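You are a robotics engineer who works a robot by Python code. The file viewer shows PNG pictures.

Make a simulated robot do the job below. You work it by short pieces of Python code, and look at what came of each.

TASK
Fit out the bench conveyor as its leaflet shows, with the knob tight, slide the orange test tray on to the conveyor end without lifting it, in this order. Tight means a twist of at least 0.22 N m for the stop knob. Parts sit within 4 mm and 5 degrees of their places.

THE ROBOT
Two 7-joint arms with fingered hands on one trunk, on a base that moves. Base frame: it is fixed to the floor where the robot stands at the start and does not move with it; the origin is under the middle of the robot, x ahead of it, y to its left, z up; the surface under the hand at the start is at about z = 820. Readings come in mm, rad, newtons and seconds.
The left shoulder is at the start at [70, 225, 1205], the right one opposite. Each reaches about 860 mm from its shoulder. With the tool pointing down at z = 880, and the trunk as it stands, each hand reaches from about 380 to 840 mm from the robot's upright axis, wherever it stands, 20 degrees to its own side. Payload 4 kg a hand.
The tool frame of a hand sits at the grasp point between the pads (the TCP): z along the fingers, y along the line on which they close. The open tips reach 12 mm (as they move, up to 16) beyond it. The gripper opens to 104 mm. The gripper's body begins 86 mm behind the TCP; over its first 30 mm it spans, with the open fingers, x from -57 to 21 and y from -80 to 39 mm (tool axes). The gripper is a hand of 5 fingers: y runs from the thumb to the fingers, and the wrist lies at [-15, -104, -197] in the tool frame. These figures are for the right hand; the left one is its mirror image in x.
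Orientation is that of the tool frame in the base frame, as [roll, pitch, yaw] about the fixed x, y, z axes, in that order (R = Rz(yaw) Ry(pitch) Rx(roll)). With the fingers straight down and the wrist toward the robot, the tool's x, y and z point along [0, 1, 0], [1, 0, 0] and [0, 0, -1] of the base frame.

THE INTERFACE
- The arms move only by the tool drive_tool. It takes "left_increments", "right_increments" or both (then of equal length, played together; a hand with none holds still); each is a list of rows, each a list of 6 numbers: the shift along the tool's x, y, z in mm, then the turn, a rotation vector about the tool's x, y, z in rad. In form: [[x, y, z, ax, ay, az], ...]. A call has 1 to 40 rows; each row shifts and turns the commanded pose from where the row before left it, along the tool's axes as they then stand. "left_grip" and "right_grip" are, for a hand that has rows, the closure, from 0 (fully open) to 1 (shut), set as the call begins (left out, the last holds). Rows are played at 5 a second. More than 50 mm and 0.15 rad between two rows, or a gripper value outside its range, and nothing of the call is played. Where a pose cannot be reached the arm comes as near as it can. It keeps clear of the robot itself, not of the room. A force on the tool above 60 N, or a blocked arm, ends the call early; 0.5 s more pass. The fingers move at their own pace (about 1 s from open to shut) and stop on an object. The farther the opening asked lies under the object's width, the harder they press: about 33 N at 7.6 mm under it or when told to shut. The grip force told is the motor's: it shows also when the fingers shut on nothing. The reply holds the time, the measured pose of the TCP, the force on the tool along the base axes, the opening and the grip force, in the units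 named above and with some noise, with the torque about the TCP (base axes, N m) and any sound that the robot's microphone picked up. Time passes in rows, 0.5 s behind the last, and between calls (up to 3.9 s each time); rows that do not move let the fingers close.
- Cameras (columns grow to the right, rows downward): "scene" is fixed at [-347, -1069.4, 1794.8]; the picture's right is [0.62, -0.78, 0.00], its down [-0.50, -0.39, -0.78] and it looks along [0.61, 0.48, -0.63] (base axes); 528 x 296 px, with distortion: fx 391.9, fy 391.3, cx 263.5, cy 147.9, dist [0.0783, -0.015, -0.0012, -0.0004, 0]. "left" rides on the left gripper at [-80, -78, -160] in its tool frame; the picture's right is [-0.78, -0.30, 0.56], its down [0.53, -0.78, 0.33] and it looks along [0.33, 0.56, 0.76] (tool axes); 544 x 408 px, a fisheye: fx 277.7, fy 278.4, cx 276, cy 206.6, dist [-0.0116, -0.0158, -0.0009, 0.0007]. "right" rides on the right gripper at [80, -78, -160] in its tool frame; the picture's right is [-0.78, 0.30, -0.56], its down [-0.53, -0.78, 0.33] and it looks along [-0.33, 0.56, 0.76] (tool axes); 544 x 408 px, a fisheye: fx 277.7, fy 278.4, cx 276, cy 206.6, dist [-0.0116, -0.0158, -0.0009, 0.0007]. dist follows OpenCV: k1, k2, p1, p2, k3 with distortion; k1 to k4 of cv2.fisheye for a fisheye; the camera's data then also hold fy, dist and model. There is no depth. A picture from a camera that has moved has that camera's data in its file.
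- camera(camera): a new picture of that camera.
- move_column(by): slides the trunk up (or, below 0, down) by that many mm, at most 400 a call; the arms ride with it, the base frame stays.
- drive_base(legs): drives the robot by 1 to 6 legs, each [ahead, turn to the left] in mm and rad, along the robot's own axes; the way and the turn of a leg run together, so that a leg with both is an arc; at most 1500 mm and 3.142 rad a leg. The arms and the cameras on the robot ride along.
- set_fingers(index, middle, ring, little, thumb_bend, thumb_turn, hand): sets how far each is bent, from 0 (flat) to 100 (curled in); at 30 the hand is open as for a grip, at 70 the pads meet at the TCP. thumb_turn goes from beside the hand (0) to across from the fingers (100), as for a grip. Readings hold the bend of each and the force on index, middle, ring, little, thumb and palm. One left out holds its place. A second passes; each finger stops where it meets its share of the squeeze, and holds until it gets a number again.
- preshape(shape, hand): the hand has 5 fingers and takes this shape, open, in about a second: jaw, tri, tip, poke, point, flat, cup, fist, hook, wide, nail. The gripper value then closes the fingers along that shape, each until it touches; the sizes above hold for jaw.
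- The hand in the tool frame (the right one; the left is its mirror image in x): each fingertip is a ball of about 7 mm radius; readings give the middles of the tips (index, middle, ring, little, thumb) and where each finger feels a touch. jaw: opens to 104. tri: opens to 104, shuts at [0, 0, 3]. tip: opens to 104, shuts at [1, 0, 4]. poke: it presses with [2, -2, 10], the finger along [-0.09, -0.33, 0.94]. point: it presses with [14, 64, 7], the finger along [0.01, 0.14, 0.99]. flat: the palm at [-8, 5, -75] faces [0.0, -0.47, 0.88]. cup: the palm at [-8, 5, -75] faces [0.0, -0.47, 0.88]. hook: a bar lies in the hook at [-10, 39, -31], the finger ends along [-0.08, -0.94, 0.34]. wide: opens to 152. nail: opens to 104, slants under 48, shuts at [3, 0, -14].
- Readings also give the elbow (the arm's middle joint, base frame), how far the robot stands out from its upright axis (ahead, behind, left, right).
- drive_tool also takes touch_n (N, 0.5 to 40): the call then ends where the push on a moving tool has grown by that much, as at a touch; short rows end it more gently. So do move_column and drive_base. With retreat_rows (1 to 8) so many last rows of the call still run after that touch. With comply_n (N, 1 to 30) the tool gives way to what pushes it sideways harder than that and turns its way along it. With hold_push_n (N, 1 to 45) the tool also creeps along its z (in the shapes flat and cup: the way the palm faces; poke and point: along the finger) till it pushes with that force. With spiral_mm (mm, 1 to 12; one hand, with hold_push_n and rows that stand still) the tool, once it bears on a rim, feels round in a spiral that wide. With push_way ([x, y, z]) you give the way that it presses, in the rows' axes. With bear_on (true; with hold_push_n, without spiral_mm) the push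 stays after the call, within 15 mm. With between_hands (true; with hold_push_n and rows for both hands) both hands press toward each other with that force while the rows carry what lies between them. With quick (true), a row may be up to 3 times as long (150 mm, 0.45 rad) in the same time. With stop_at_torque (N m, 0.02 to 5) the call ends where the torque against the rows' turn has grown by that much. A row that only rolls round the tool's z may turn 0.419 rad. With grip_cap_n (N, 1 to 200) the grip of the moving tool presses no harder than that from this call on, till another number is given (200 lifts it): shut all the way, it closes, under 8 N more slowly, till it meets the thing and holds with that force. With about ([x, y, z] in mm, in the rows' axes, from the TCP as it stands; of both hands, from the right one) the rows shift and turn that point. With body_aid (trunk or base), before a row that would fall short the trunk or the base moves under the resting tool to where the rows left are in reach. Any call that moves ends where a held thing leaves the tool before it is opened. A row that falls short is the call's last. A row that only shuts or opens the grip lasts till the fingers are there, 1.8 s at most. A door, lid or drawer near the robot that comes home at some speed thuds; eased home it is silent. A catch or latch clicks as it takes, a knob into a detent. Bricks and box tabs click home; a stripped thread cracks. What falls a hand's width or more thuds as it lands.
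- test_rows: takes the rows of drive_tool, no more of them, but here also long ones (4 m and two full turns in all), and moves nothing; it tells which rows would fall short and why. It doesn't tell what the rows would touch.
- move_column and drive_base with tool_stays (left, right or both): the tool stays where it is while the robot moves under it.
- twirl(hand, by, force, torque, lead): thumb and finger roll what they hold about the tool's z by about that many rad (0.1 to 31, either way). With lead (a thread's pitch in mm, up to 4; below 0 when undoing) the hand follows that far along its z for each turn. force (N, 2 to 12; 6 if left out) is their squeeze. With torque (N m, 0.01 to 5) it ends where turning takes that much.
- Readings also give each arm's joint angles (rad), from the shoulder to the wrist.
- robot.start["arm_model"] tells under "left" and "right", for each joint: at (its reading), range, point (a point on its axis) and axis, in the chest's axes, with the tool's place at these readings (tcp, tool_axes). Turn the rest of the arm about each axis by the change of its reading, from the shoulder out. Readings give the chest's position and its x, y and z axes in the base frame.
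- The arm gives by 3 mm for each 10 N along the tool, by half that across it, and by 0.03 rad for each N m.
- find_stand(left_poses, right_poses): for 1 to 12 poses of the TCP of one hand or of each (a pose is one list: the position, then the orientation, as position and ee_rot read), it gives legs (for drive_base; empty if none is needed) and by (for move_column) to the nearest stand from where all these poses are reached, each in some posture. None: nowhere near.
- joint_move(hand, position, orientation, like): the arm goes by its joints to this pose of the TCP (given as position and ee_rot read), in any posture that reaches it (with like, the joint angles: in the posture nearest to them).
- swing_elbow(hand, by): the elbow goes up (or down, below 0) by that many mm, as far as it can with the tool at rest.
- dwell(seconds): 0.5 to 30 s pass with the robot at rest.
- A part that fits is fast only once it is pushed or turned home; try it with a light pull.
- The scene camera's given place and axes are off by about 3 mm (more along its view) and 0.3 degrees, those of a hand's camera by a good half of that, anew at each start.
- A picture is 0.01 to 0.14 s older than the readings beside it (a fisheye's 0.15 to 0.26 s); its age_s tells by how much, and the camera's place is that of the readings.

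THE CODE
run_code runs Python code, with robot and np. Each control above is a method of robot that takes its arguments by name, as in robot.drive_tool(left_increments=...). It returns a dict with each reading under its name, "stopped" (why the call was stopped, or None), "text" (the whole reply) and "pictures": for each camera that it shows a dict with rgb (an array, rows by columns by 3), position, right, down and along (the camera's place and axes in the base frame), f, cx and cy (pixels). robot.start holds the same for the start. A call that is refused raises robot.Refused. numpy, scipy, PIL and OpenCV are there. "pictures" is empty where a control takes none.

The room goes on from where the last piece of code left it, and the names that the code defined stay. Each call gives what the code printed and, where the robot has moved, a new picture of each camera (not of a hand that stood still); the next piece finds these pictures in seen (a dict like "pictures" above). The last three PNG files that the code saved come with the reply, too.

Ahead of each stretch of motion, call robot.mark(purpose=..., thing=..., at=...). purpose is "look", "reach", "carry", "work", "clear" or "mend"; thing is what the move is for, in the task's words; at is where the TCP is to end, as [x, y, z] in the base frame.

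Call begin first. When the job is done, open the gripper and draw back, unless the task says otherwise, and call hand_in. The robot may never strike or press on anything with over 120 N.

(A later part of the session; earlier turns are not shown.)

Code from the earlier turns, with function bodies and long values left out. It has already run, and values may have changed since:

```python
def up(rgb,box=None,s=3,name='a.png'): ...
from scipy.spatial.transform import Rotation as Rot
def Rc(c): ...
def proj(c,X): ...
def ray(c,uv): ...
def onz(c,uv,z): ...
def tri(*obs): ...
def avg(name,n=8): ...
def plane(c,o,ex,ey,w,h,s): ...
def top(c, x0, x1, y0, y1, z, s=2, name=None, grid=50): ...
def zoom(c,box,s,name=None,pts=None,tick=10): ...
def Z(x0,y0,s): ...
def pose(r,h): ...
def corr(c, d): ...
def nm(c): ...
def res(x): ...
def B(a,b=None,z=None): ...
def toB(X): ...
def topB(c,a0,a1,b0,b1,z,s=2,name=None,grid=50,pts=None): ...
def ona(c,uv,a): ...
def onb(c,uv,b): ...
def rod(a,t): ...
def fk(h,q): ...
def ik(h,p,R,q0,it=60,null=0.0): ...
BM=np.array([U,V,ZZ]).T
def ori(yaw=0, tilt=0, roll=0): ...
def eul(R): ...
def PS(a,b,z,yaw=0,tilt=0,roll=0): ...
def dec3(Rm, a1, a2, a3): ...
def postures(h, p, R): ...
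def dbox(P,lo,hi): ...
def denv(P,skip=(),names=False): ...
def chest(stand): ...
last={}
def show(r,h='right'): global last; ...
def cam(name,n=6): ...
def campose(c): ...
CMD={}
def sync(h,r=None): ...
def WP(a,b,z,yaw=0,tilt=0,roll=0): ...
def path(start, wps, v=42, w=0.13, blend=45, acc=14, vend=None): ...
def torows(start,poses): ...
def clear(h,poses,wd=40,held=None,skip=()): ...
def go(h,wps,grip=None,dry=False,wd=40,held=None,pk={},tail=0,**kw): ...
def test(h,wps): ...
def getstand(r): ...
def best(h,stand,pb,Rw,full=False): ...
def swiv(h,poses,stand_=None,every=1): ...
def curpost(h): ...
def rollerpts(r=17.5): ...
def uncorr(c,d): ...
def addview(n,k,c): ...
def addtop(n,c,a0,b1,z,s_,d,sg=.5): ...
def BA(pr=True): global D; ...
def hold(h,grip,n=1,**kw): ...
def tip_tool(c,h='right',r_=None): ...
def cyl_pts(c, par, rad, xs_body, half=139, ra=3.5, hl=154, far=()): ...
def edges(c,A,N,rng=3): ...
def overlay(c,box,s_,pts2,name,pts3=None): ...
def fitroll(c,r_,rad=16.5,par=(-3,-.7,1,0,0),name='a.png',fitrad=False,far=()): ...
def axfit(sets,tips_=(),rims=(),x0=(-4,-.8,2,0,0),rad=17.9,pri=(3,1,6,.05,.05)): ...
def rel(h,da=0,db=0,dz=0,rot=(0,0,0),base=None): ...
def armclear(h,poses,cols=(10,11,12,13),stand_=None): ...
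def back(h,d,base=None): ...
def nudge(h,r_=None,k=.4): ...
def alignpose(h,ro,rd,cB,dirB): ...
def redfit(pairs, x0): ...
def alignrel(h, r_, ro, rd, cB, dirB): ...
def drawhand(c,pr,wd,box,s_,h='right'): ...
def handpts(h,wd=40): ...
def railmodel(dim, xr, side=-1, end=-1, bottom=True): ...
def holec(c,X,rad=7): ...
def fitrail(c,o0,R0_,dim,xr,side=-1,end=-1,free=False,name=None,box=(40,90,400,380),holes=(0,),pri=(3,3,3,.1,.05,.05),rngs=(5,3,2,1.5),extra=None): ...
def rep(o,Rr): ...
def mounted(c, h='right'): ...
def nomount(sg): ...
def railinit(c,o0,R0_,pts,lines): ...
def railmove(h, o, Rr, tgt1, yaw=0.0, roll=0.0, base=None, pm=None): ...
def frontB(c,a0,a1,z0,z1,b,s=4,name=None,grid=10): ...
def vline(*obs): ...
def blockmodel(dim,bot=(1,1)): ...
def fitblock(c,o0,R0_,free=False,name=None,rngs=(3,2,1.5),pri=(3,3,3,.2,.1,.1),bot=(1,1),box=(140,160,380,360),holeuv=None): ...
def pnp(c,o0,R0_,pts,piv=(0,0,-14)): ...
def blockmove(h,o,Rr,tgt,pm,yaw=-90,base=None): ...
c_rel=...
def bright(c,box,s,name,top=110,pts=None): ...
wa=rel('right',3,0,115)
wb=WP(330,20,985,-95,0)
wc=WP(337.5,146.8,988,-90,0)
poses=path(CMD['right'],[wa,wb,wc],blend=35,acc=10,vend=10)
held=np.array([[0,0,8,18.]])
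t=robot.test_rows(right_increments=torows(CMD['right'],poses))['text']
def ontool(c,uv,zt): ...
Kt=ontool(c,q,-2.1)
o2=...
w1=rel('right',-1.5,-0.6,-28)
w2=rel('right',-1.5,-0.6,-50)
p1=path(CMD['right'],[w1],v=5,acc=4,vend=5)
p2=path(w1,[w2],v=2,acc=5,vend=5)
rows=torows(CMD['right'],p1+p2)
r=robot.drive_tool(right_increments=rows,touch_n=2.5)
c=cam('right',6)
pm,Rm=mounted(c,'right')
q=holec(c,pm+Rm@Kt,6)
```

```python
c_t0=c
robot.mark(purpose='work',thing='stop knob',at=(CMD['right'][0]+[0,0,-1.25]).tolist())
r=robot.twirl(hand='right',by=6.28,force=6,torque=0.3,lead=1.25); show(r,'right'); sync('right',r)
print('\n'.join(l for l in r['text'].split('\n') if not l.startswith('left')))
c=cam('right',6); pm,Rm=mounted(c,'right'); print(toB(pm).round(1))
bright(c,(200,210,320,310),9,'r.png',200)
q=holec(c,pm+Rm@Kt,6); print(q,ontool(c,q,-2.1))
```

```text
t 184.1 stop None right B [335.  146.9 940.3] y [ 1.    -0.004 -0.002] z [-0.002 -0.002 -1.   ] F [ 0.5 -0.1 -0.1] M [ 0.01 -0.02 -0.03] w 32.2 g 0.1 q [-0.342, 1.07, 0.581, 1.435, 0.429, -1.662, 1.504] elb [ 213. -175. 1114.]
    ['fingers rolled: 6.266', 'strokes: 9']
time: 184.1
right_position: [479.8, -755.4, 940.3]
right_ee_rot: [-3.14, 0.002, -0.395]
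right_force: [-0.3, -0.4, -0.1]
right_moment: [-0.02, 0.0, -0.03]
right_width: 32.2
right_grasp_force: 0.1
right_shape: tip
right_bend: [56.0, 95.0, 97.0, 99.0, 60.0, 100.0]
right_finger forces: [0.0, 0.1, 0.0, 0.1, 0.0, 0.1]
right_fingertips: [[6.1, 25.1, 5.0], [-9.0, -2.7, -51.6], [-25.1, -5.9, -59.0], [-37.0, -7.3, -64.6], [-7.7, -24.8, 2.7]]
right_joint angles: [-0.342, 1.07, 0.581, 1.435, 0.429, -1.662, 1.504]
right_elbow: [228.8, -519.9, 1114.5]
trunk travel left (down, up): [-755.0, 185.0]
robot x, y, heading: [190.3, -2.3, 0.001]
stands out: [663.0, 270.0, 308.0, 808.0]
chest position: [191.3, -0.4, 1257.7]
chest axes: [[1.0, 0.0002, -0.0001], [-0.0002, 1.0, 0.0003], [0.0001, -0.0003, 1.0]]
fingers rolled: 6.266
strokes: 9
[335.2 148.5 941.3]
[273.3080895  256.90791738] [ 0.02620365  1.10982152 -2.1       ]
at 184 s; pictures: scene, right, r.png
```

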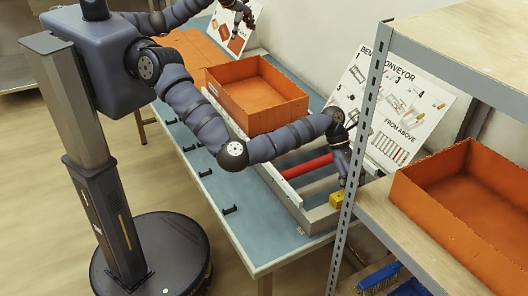

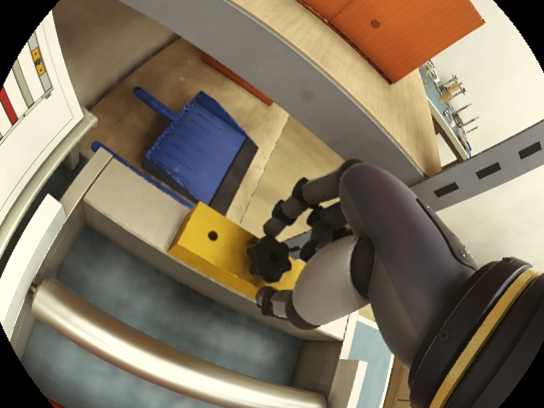

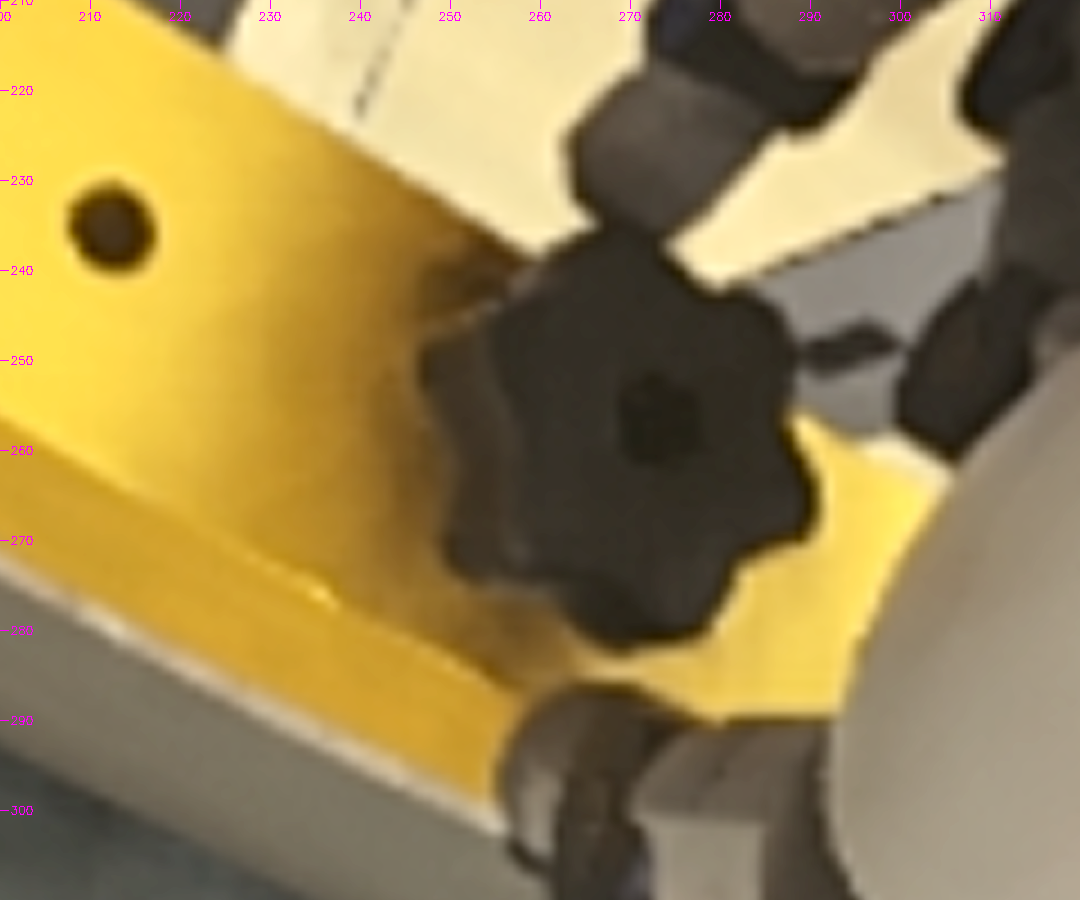

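```python
def knobh(c,zt=923.0,guess=942):
    qh=holec(c,B(337,187.5,zt),12); H=toB(onz(c,qh,zt))
    qk=holec(c,B(H[0],H[1]-40,guess),6)
    o_=toB(np.array(c['position'])); d_=BM.T@ray(c,qk); t=((H[:2]-[0,40]-o_[:2])@d_[:2])/(d_[:2]@d_[:2]); X=o_+t*d_
    print('far hole',qh.round(1),H.round(1),'knob px',qk.round(1),'top over block',round(X[2]-zt,2),'miss',(X[:2]-H[:2]+[0,40]).round(1)); return X[2]-zt
knobh(c_t0,guess=944); knobh(c)
s=cam('scene',8); zoom(s,(320,170,360,215),20,'s.png')
l=cam('left',4); zoom(l,(0,0,544,408),2,'l.png')
```

```text
far hole [209.6 236.4] [336.8 188.2 923. ] knob px [272.1 257.4] top over block 23.27 miss [-0. -0.]
far hole [212.5 235.5] [335.8 189.  923. ] knob px [273.3 256.9] top over block 21.34 miss [0. 0.]
at 184 s; pictures: s.png, l.png
```

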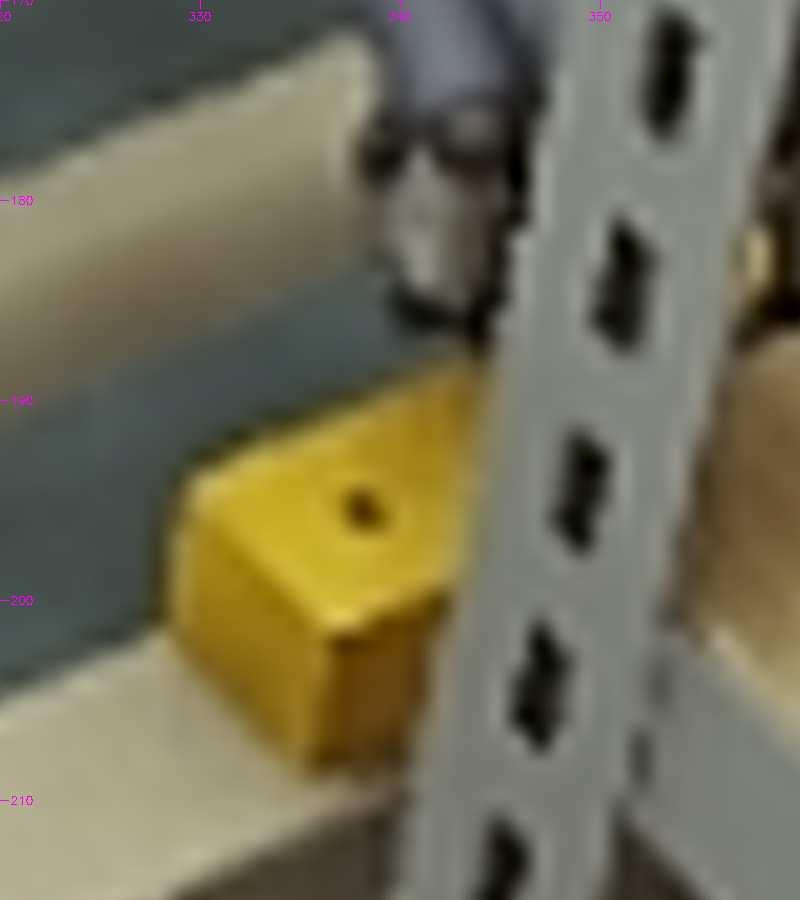

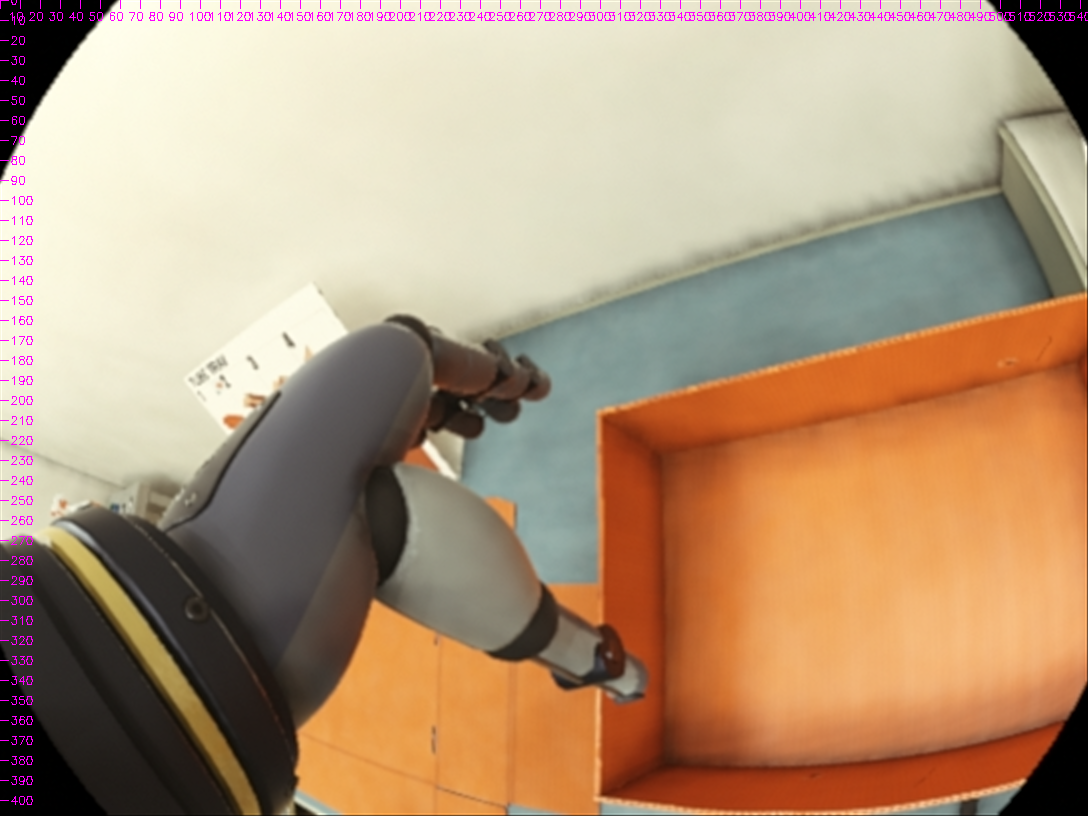

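```python
robot.mark(purpose='work',thing='stop knob',at=(CMD['right'][0]+[0,0,-4.5]).tolist())
r=robot.twirl(hand='right',by=20,force=6,torque=0.3,lead=1.5); show(r,'right'); sync('right',r)
print('\n'.join(l for l in r['text'].split('\n') if not l.startswith('left')))
c=cam('right',6); pm,Rm=mounted(c,'right'); print(toB(pm).round(1))
bright(c,(200,210,320,310),9,'r.png',200)
knobh(c,guess=939)
```

```text
t 248.0 stop the grip shut on nothing right B [318.5 135.4 938.9] y [ 0.089 -0.996  0.005] z [-0.01  -0.005 -1.   ] F [-6.1 -5.7 -0.5] M [-0.04  0.    0.02] w 6.8 g 8.9 q [0.853, 1.162, -0.632, 0.473, 0.901, -2.026, 2.587] elb [ 159.  -33. 1177.]
    ['fingers rolled: 15.167', 'strokes: 20', 'stopped: the grip shut on nothing']
time: 248.0
right_position: [475.5, -735.7, 938.9]
right_ee_rot: [3.137, 0.01, -1.873]
right_force: [-2.9, 7.8, -0.5]
right_mean force: [-0.63, 3.6, -0.12]
right_moment: [0.02, 0.04, 0.02]
right_width: 6.8
right_grasp_force: 8.9
right_shape: tip
right_bend: [71.0, 100.0, 100.0, 100.0, 62.0, 100.0]
right_finger forces: [6.2, 0.0, 0.0, 0.1, 3.3, 0.1]
right_fingertips: [[0.8, 1.6, 2.6], [-8.9, -2.5, -57.8], [-25.1, -4.9, -64.4], [-36.3, -5.8, -71.1], [-2.6, -13.0, 0.9]]
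right_touch: [[6.0, -0.4, 2.4], -, -, -, [2.8, -14.6, -0.7]]
right_joint angles: [0.853, 1.162, -0.632, 0.473, 0.901, -2.026, 2.587]
right_elbow: [380.4, -524.2, 1177.4]
trunk travel left (down, up): [-755.0, 185.0]
robot x, y, heading: [190.2, -2.3, 0.001]
stands out: [663.0, 270.0, 308.0, 813.0]
chest position: [191.0, 0.8, 1259.1]
chest axes: [[1.0, 0.0002, -0.0001], [-0.0002, 1.0, -0.0007], [0.0001, 0.0007, 1.0]]
fingers rolled: 15.167
strokes: 20
stopped: the grip shut on nothing
[318.3 136.  938.9]
far hole [207.2 315.9] [335.3 190.3 923. ] knob px [247.2 263.7] top over block 19.86 miss [-1.2  1. ]
at 248 s; pictures: scene, right, r.png
```

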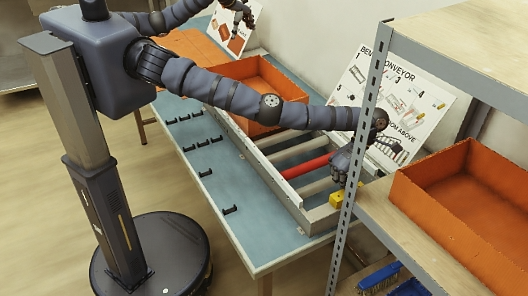

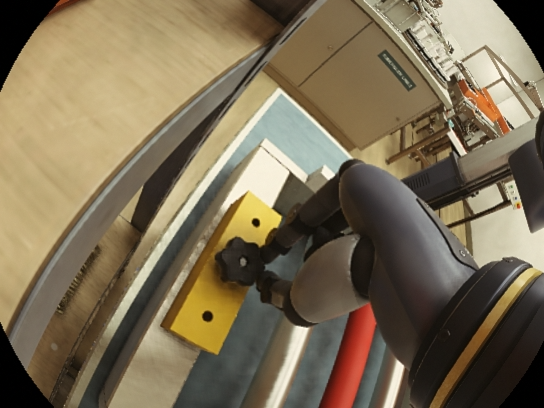

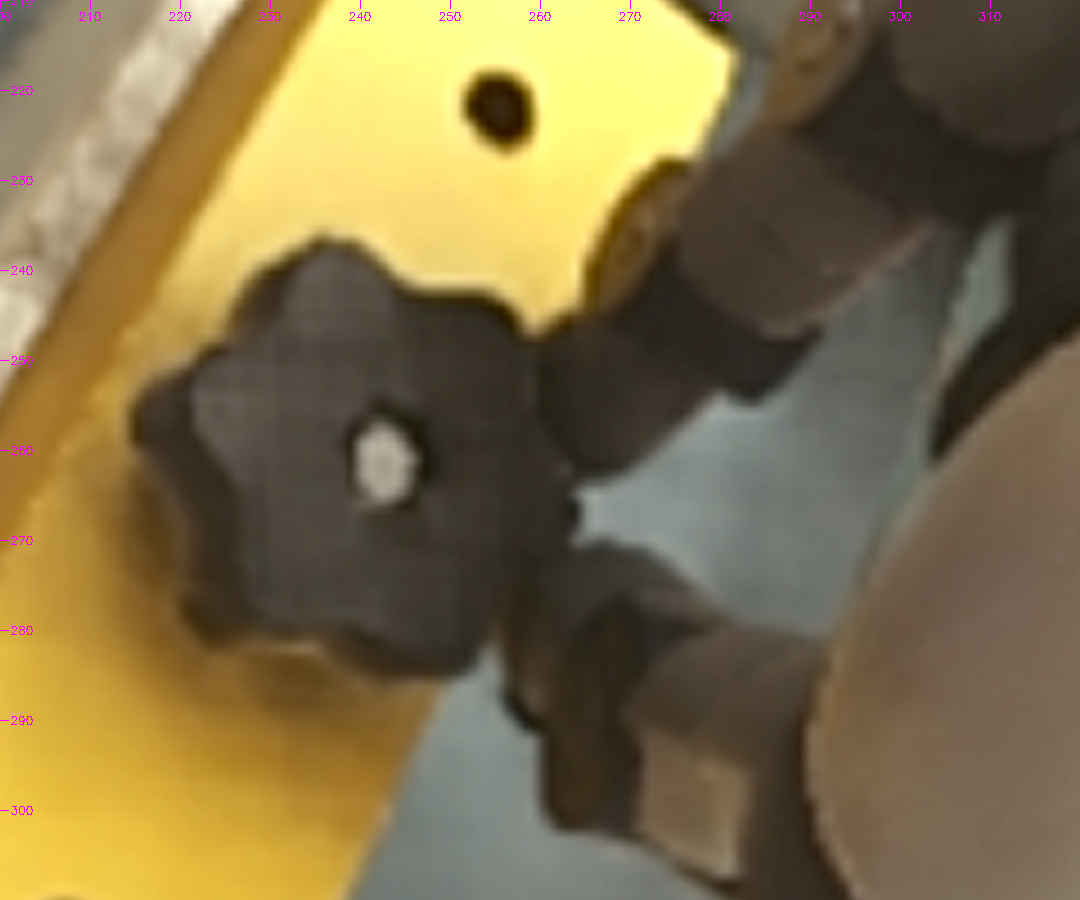

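```python
H1=toB(onz(c,holec(c,B(336,189,923),12),923)); H2=toB(onz(c,holec(c,onz(c,(255.5,222.3),923),12),923)); print(H1,H2,np.linalg.norm(H1-H2))
Hc=(H1+H2)/2
def ht(c,uv,Hc):
    o_=toB(np.array(c['position'])); d_=BM.T@ray(c,uv); t=((Hc[:2]-o_[:2])@d_[:2])/(d_[:2]@d_[:2]); X=o_+t*d_; return round(X[2]-Hc[2],2),(X[:2]-Hc[:2]).round(1)
print('knob top',ht(c,(243.3,260.6),Hc),'stud tip',ht(c,(242.7,261.4),Hc), Hc)
zoom(c,(205,228,275,295),14,'r.png')
topB(c,305,365,118,178,939,14,'k.png',10,pts=[Hc])
s=cam('scene',6); zoom(s,(200,40,480,240),4,'s.png')
```

```text
[335.3200963  190.31500804 923.        ] [335.70055151 109.69346357 923.        ] 80.6224421591493
knob top (np.float64(16.3), array([ 0.7, -0.5])) stud tip (np.float64(15.18), array([ 0.4, -0.3])) [335.51032391 150.00423581 923.        ]
at 248 s; pictures: r.png, k.png, s.png
```

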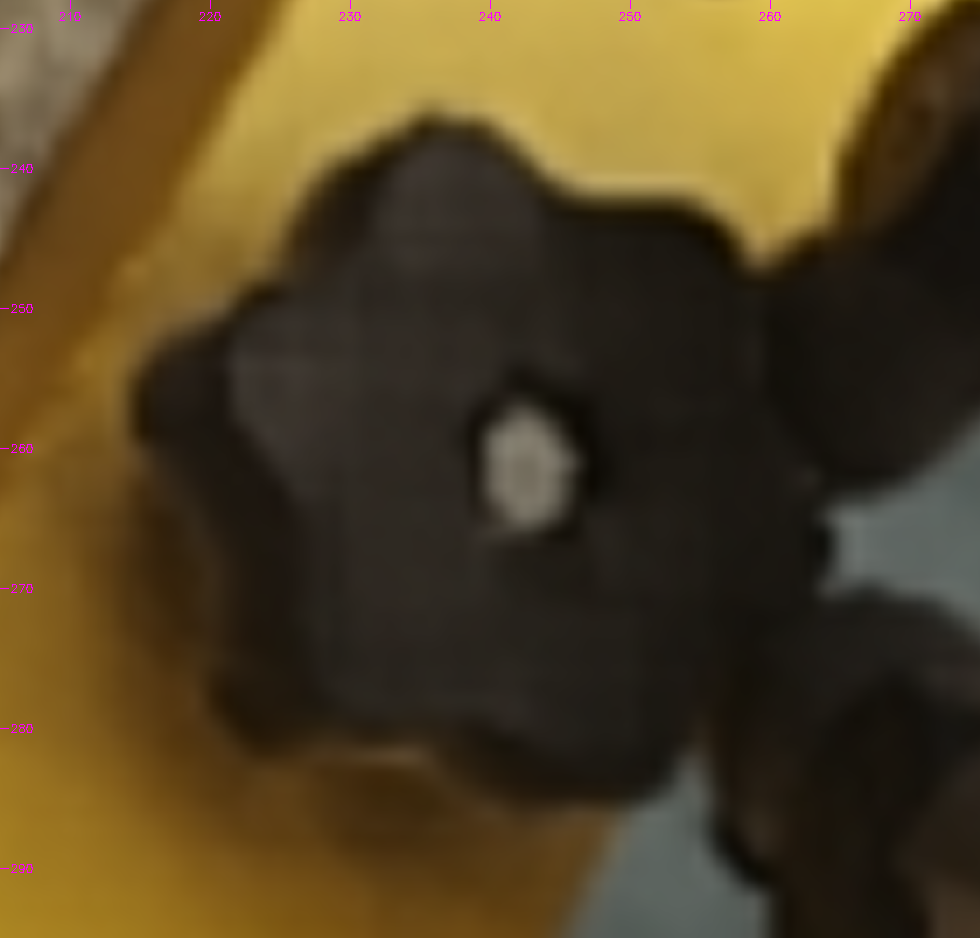

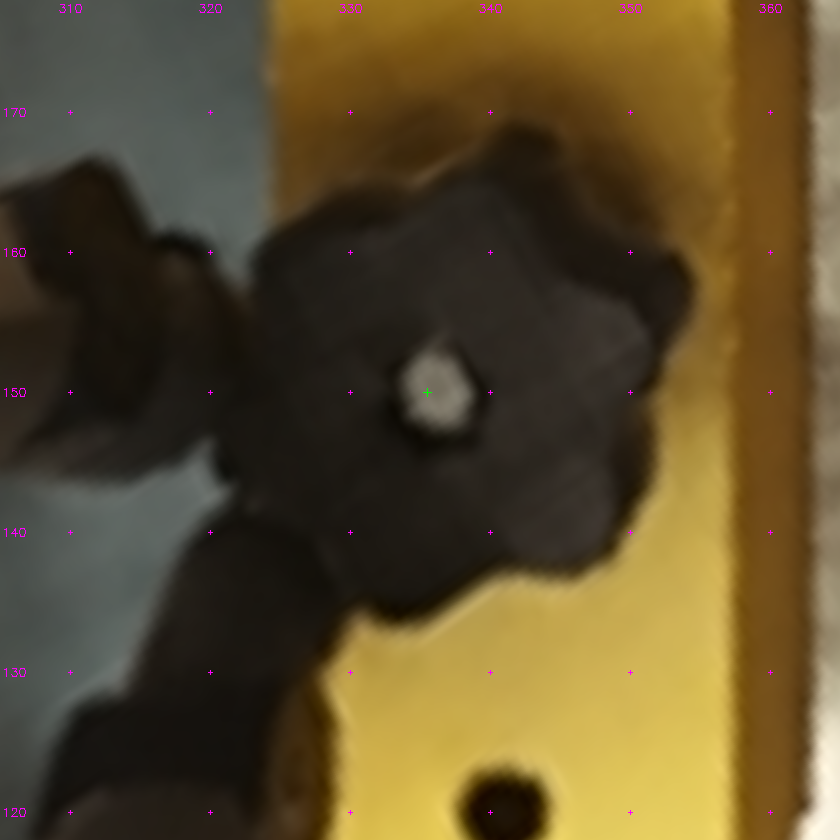

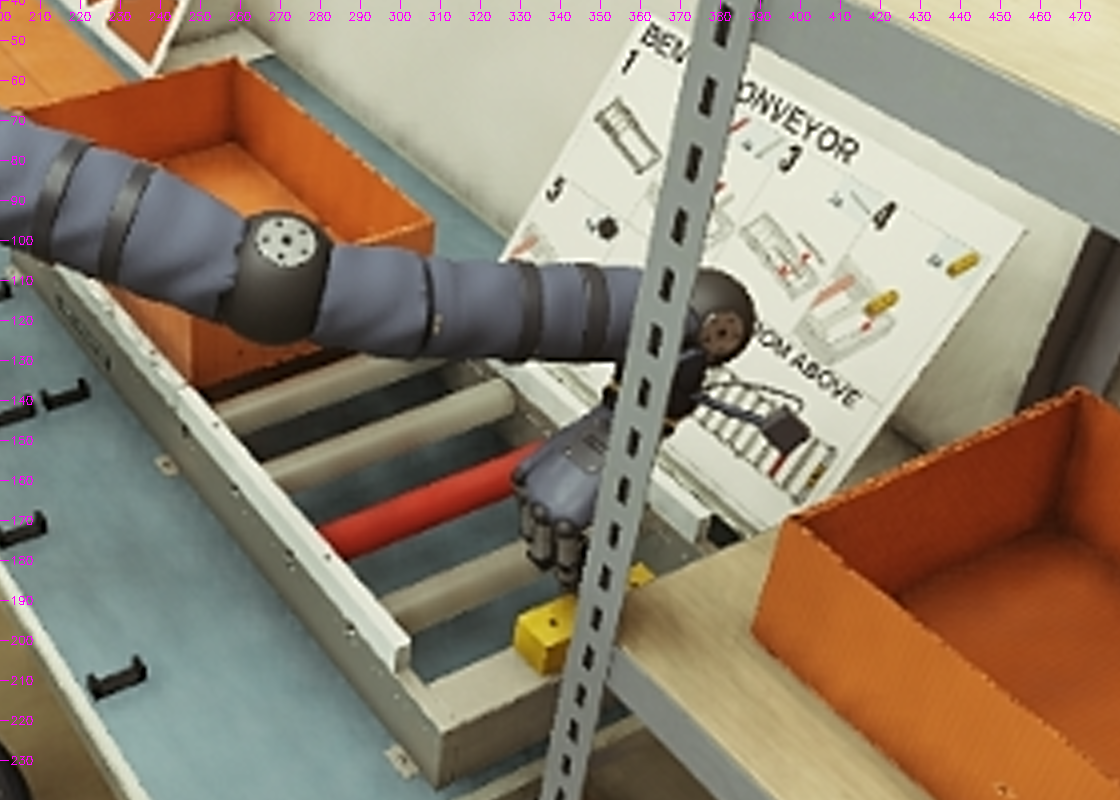

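```python
t=robot.test_rows(right_increments=[[0]*6]); print(t['text']); print([k for k in t])
p,R=pose(last,'right'); print([(p+R@np.array(f)).round(1).tolist() for f in last['right_fingertips']])
t=robot.test_rows(right_increments=[[0,0,0,0,0,-1.0]]); print(t['text'])
t=robot.test_rows(right_increments=[[0,0,-300,0,0,0]]); print(t['text'])
```

```text
every row is in reach
right fingertips at the last pose, as now bent (base frame): [[473.0, -740.0, 935.0], [481.0, -732.0, 996.0], [487.0, -717.0, 1004.0], [492.0, -706.0, 1010.0], [488.0, -740.0, 937.0]]
['stopped', 'text', 'every row is in reach', 'right fingertips at the last pose, as now bent (base frame)', 'pictures']
[[473.7, -736.0, 936.3], [480.6, -728.6, 996.8], [487.7, -713.9, 1003.5], [491.9, -703.5, 1010.3], [488.7, -737.1, 938.0]]
every row is in reach
right fingertips at the last pose, as now bent (base frame): [[476.0, -741.0, 935.0], [472.0, -730.0, 996.0], [463.0, -717.0, 1004.0], [456.0, -707.0, 1010.0], [483.0, -728.0, 937.0]]
right hand would fall short: row 1 (row 1: joint 3, 6 at its end (1 is at the shoulder); short by 171.0 mm and 0.0 rad; the last pose is in reach with the trunk moved by 50.0 mm; with body_aid the robot looks for a place from which the rows are in reach)
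right fingertips at the last pose, as now bent (base frame): [[474.0, -743.0, 1235.0], [481.0, -734.0, 1296.0], [488.0, -720.0, 1304.0], [492.0, -708.0, 1310.0], [489.0, -742.0, 1237.0]]
at 248 s; pictures: scene
```

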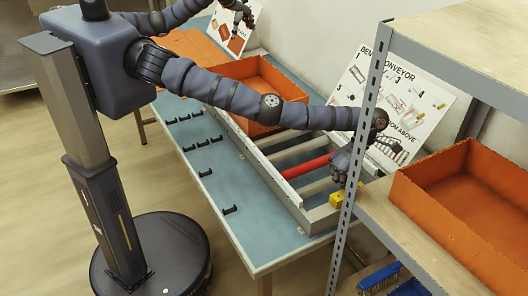

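```python
p,R=pose(last,'right'); CMD['right']=(p+np.array([-0.3,-3.3,-0.9]),R)
w=WP(336.7,147.5,937,-85,0)
wm=(0.35*CMD['right'][0]+0.65*w[0]+[0,0,3],ori(-145,0))
poses=path(CMD['right'],[wm,w],blend=30,acc=12,vend=10)
t=robot.test_rows(right_increments=torows(CMD['right'],poses))['text']; print(len(poses),t,clear('right',poses,56))
robot.mark(purpose='mend',thing='stop knob',at=w[0].tolist())
r=robot.preshape(shape='tri',hand='right'); show(r,'right'); print(r['right_fingertips'],r['right_finger forces'])
print(toB(CMD['right'][0]).round(1))
print(robot.test_rows(right_increments=[[0]*6])['text']); p,R=pose(r,'right'); print([(p+R@np.array(f)).round(1).tolist() for f in r['right_fingertips']])
```

```text
16 every row is in reach
right fingertips at the last pose, as now bent (base frame): [[481.0, -758.0, 934.0], [472.0, -751.0, 995.0], [457.0, -744.0, 1002.0], [446.0, -740.0, 1008.0], [481.0, -743.0, 936.0]] {('hand', 'shelf'): (15, 15), ('hand', 'post'): (15, 14)}
t 248.9 stop None right B [321.3 136.3 938.1] y [ 0.09  -0.996  0.005] z [-0.008 -0.005 -1.   ] F [0.1 1.1 1. ] M [0.02 0.03 0.02] w 97.6 g 0.0 q [0.859, 1.162, -0.634, 0.468, 0.894, -2.023, 2.583] elb [ 158.  -36. 1179.]
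[[7.1, 55.9, 4.4], [-9.0, 54.4, 5.5], [-24.4, -6.6, -59.1], [-36.2, -7.7, -66.5], [-0.2, -57.2, 1.2]] [0.0, 0.0, 0.1, 0.0, 0.0, 0.1]
[321.6 136.4 938. ]
every row is in reach
right fingertips at the last pose, as now bent (base frame): [[417.0, -729.0, 936.0], [423.0, -713.0, 935.0], [489.0, -717.0, 997.0], [493.0, -706.0, 1004.0], [530.0, -756.0, 936.0]]
[[419.7, -728.8, 933.9], [425.9, -713.8, 932.9], [488.9, -717.8, 997.4], [493.4, -706.9, 1004.9], [529.9, -755.4, 936.6]]
at 249 s; pictures: scene, right
```

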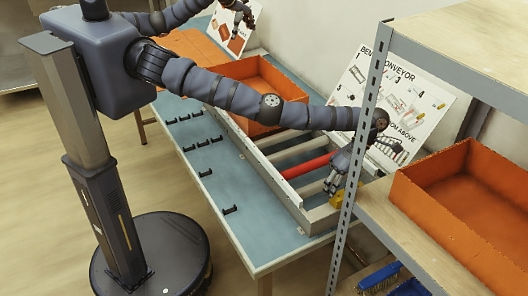

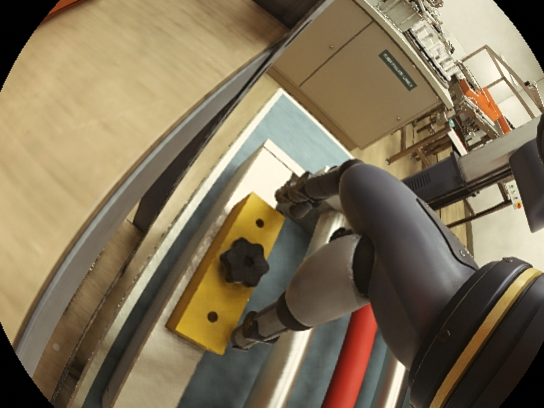

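```python
w=WP(336.7,147.5,937.3,-85,0)
wm=(0.3*CMD['right'][0]+0.7*w[0]+[0,0,4],ori(-140,0))
r=go('right',[wm,w],grip=0.5,pk=dict(blend=30,acc=12,vend=10),tail=2)
print(r['right_fingertips'],r['right_finger forces'],r.get('right_mean force'))
c=cam('right',6); pm,Rm=mounted(c,'right'); print(toB(pm).round(1))
bright(c,(200,200,330,320),8,'r.png',200)
topB(c,305,365,118,178,939,14,'k.png',10,pts=[toB(pm)])
```

```text
t 252.9 stop None right B [337.1 146.7 937.6] y [0.996 0.089 0.004] z [ 0.003  0.001 -1.   ] F [-0.4  0.3 -0.5] M [-0.01 -0.01  0.  ] w 51.1 g 0.0 q [0.297, 1.763, -0.958, 1.466, 1.119, -1.08, 1.963] elb [ 231. -133. 1309.]
    ["right joints allow a turn about the tool's z of: [1.396, -2.269]"]
    off [ 0.4 -0.8  0.3] [ 0.08 -0.2   0.12]
[[9.2, 33.3, 3.9], [-8.2, 33.2, 4.2], [-25.3, -6.6, -55.0], [-35.9, -8.1, -62.2], [-0.3, -34.0, 2.5]] [0.0, 0.1, 0.0, 0.1, 0.0, 0.1] [0.26, -0.01, 0.41]
[336.5 146.6 938.4]
at 253 s; pictures: scene, right, r.png, k.png
```

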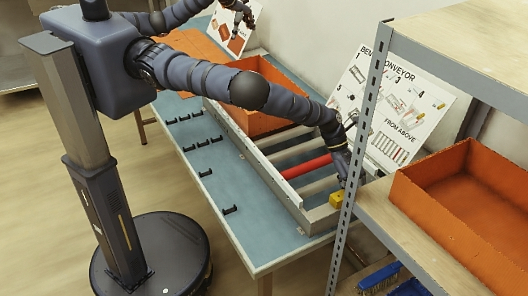

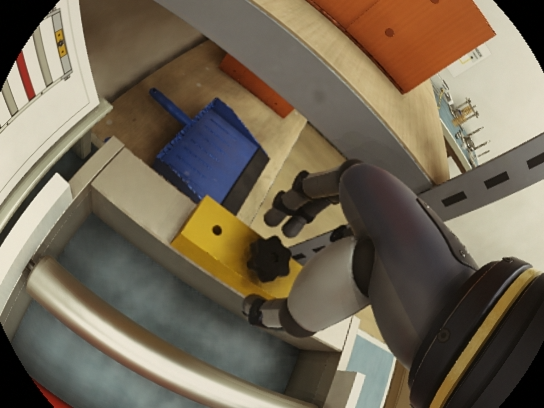

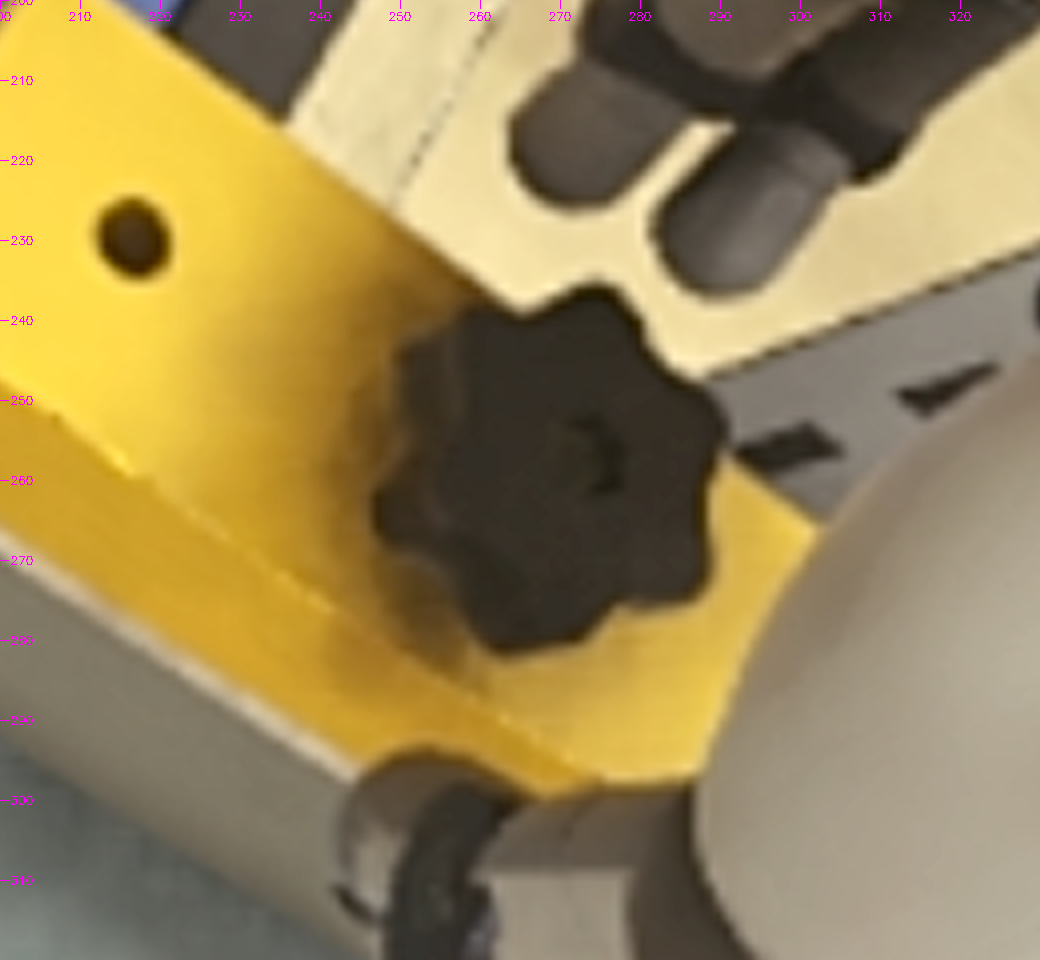

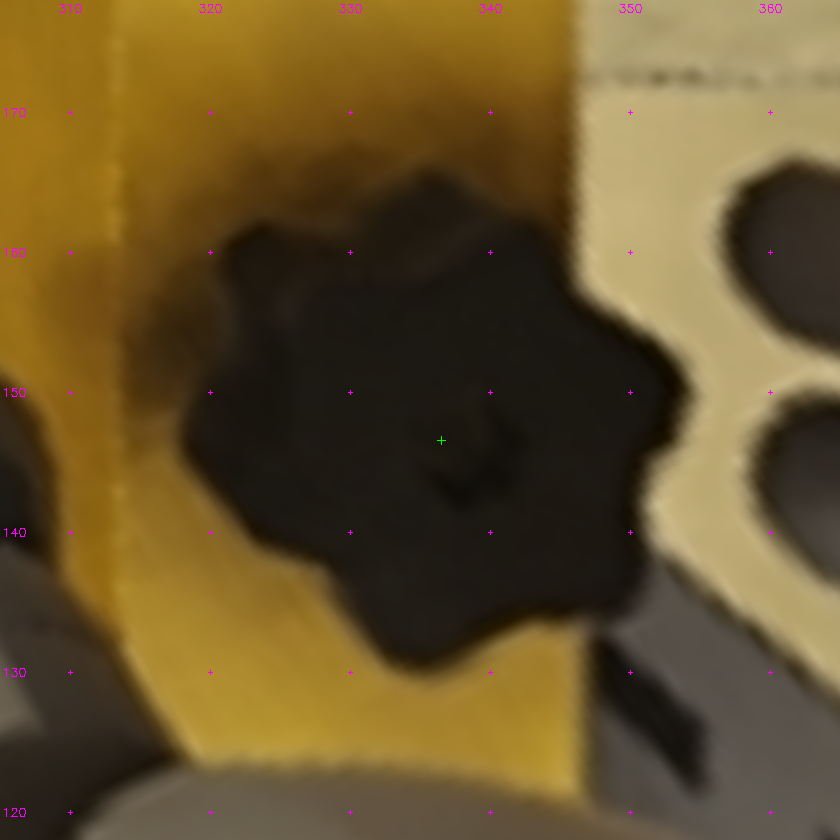

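```python
w=rel('right',1.3,-0.2,-1)
robot.mark(purpose='work',thing='stop knob',at=w[0].tolist())
rows=torows(CMD['right'],[w])+[[0]*6]*2
r=robot.drive_tool(right_increments=rows,right_grip=1.0,grip_cap_n=200); show(r,'right'); CMD['right']=w
print(r['right_fingertips'],r['right_finger forces'],r.get('right_touch'),r['right_moment'])
c_g=cam('right',4); bright(c_g,(200,200,330,320),8,'r0.png',200)
ff=r['right_finger forces']
if not r['stopped'] and ff[4]>10 and ff[0]>3 and ff[1]>3:
    r=robot.drive_tool(right_increments=[[0,0,0,0,0,0.025]]*36,stop_at_torque=0.29); show(r,'right')
    print('\n'.join(l for l in r['text'].split('\n') if not l.startswith('left')))
    c=cam('right',6); pm,Rm=mounted(c,'right')
    bright(c,(200,200,330,320),8,'r.png',200)
    topB(c,305,365,118,178,939,14,'k.png',10,pts=[toB(pm)])
```

```text
t 254.0 stop None right B [338.4 147.  937.4] y [0.996 0.087 0.005] z [ 0.004  0.002 -1.   ] F [1.4 0.3 0.9] M [ 0.01  0.   -0.02] w 26.4 g 6.2 q [0.295, 1.763, -0.96, 1.461, 1.121, -1.079, 1.962] elb [ 232. -135. 1308.]
    ["right joints allow a turn about the tool's z of: [1.396, -2.269]"]
[[9.1, 19.5, 5.0], [-8.5, 19.3, 4.2], [-25.3, -6.6, -55.0], [-35.9, -8.1, -62.2], [-0.7, -23.5, 2.5]] [1.5, 0.9, 0.0, 0.0, 1.3, 0.0] [[7.4, 14.7, 6.2], [-5.6, 15.2, 4.1], None, None, [-0.5, -17.2, 3.4]] [0.0, -0.01, -0.02]
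at 254 s; pictures: scene, right, r0.png
```

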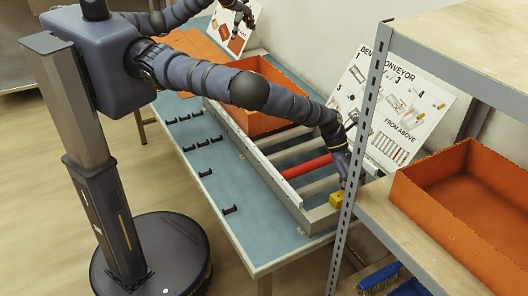

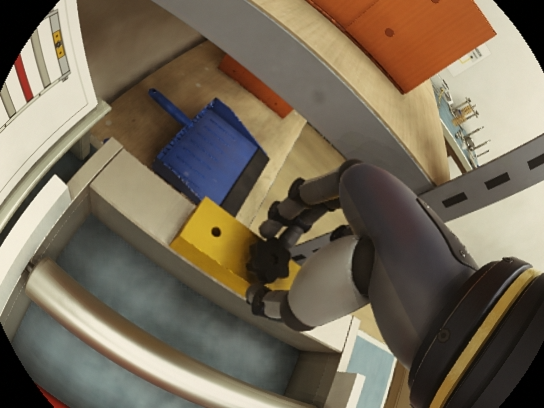

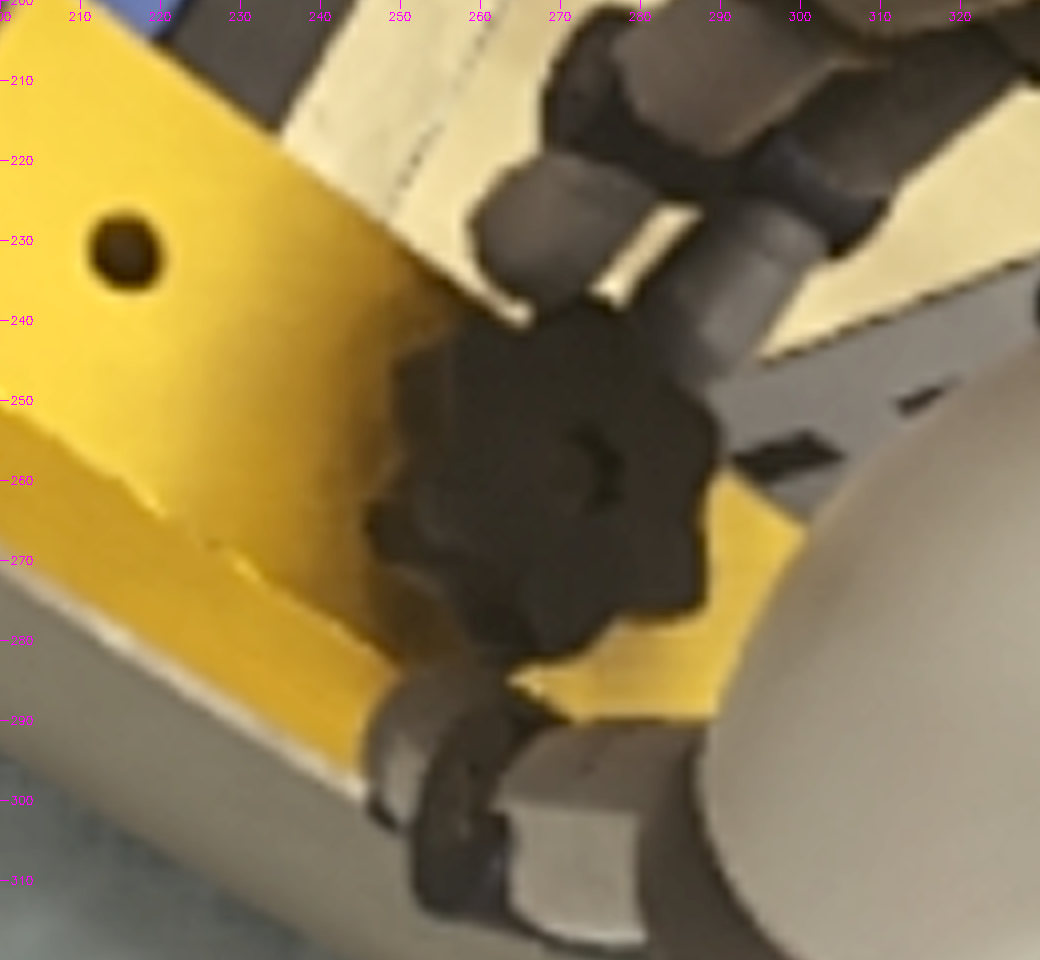

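```python
r=robot.dwell(seconds=0.5); show(r,'right'); print(r['right_fingertips'],r['right_finger forces'],r.get('right_touch'),r['right_moment'])
ff=r['right_finger forces']
if ff[4]>10 and ff[0]>3 and ff[1]>3:
    r=robot.drive_tool(right_increments=[[0,0,0,0,0,0.025]]*36,stop_at_torque=0.29); show(r,'right')
    print('\n'.join(l for l in r['text'].split('\n') if not l.startswith('left')))
    c=cam('right',6); pm,Rm=mounted(c,'right')
    bright(c,(200,200,330,320),8,'r.png',200)
    topB(c,305,365,118,178,939,14,'k.png',10,pts=[toB(pm)])
```

```text
t 254.5 stop None right B [337.  148.6 935.4] y [0.996 0.087 0.004] z [ 0.003  0.004 -1.   ] F [ 0.4  1.2 -0.2] M [-0.   -0.02  0.02] w 25.4 g 22.9 q [0.295, 1.761, -0.958, 1.461, 1.119, -1.077, 1.963] elb [ 232. -135. 1308.]
[[8.9, 19.0, 3.6], [-8.4, 18.8, 2.8], [-24.4, -7.4, -58.0], [-35.9, -7.7, -65.6], [-0.2, -21.6, 2.4]] [12.1, 9.2, 0.0, 0.0, 19.6, 0.0] [[7.0, 14.7, 3.7], [-7.2, 14.9, 2.7], None, None, [0.4, -16.1, 3.6]] [-0.02, 0.01, 0.02]
t 257.8 stop stopped in row 11 (right hand): the torque grew by the amount asked; the commanded pose is now the measured one right B [337.3 148.7 936.8] y [ 0.991 -0.132 -0.001] z [-0.001  0.    -1.   ] F [0.1 0.5 0.4] M [ 0.02 -0.05  0.3 ] w 19.7 g 33.2 q [0.323, 1.676, -0.874, 1.37, 1.14, -1.278, 2.04] elb [ 230. -125. 1282.]
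    ["right joints allow a turn about the tool's z of: [1.222, -2.443]", 'stopped in row 11 (right hand): the torque grew by the amount asked; the commanded pose is now the measured one']
time: 257.8
right_position: [480.6, -758.2, 936.8]
right_ee_rot: [-3.141, 0.0, -0.524]
right_force: [0.4, -0.3, 0.4]
right_moment: [-0.05, 0.0, 0.3]
right_width: 19.7
right_grasp_force: 33.2
right_shape: tri
right_bend: [61.0, 61.0, 100.0, 100.0, 59.0, 100.0]
right_finger forces: [21.5, 13.8, 0.0, 0.0, 31.3, 0.0]
right_fingertips: [[8.6, 18.2, 3.9], [-9.9, 19.0, 3.3], [-25.1, -5.1, -66.1], [-37.3, -5.4, -69.1], [-2.1, -20.9, 2.8]]
right_touch: [[6.0, 14.9, 3.6], [-8.8, 15.4, 3.2], -, -, [-2.9, -16.0, 2.2]]
right_joint angles: [0.323, 1.676, -0.874, 1.37, 1.14, -1.278, 2.04]
right_elbow: [268.9, -554.5, 1282.0]
right joints allow a turn about the tool's z of: [1.222, -2.443]
trunk travel left (down, up): [-755.0, 185.0]
robot x, y, heading: [190.2, -2.3, 0.001]
stands out: [663.0, 270.0, 308.0, 807.0]
chest position: [190.9, -1.5, 1259.4]
chest axes: [[1.0, -0.0001, -0.0003], [0.0001, 1.0, 0.0007], [0.0003, -0.0007, 1.0]]
stopped in row 11 (right hand): the torque grew by the amount asked; the commanded pose is now the measured one
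at 258 s; pictures: scene, right, r.png, k.png
```

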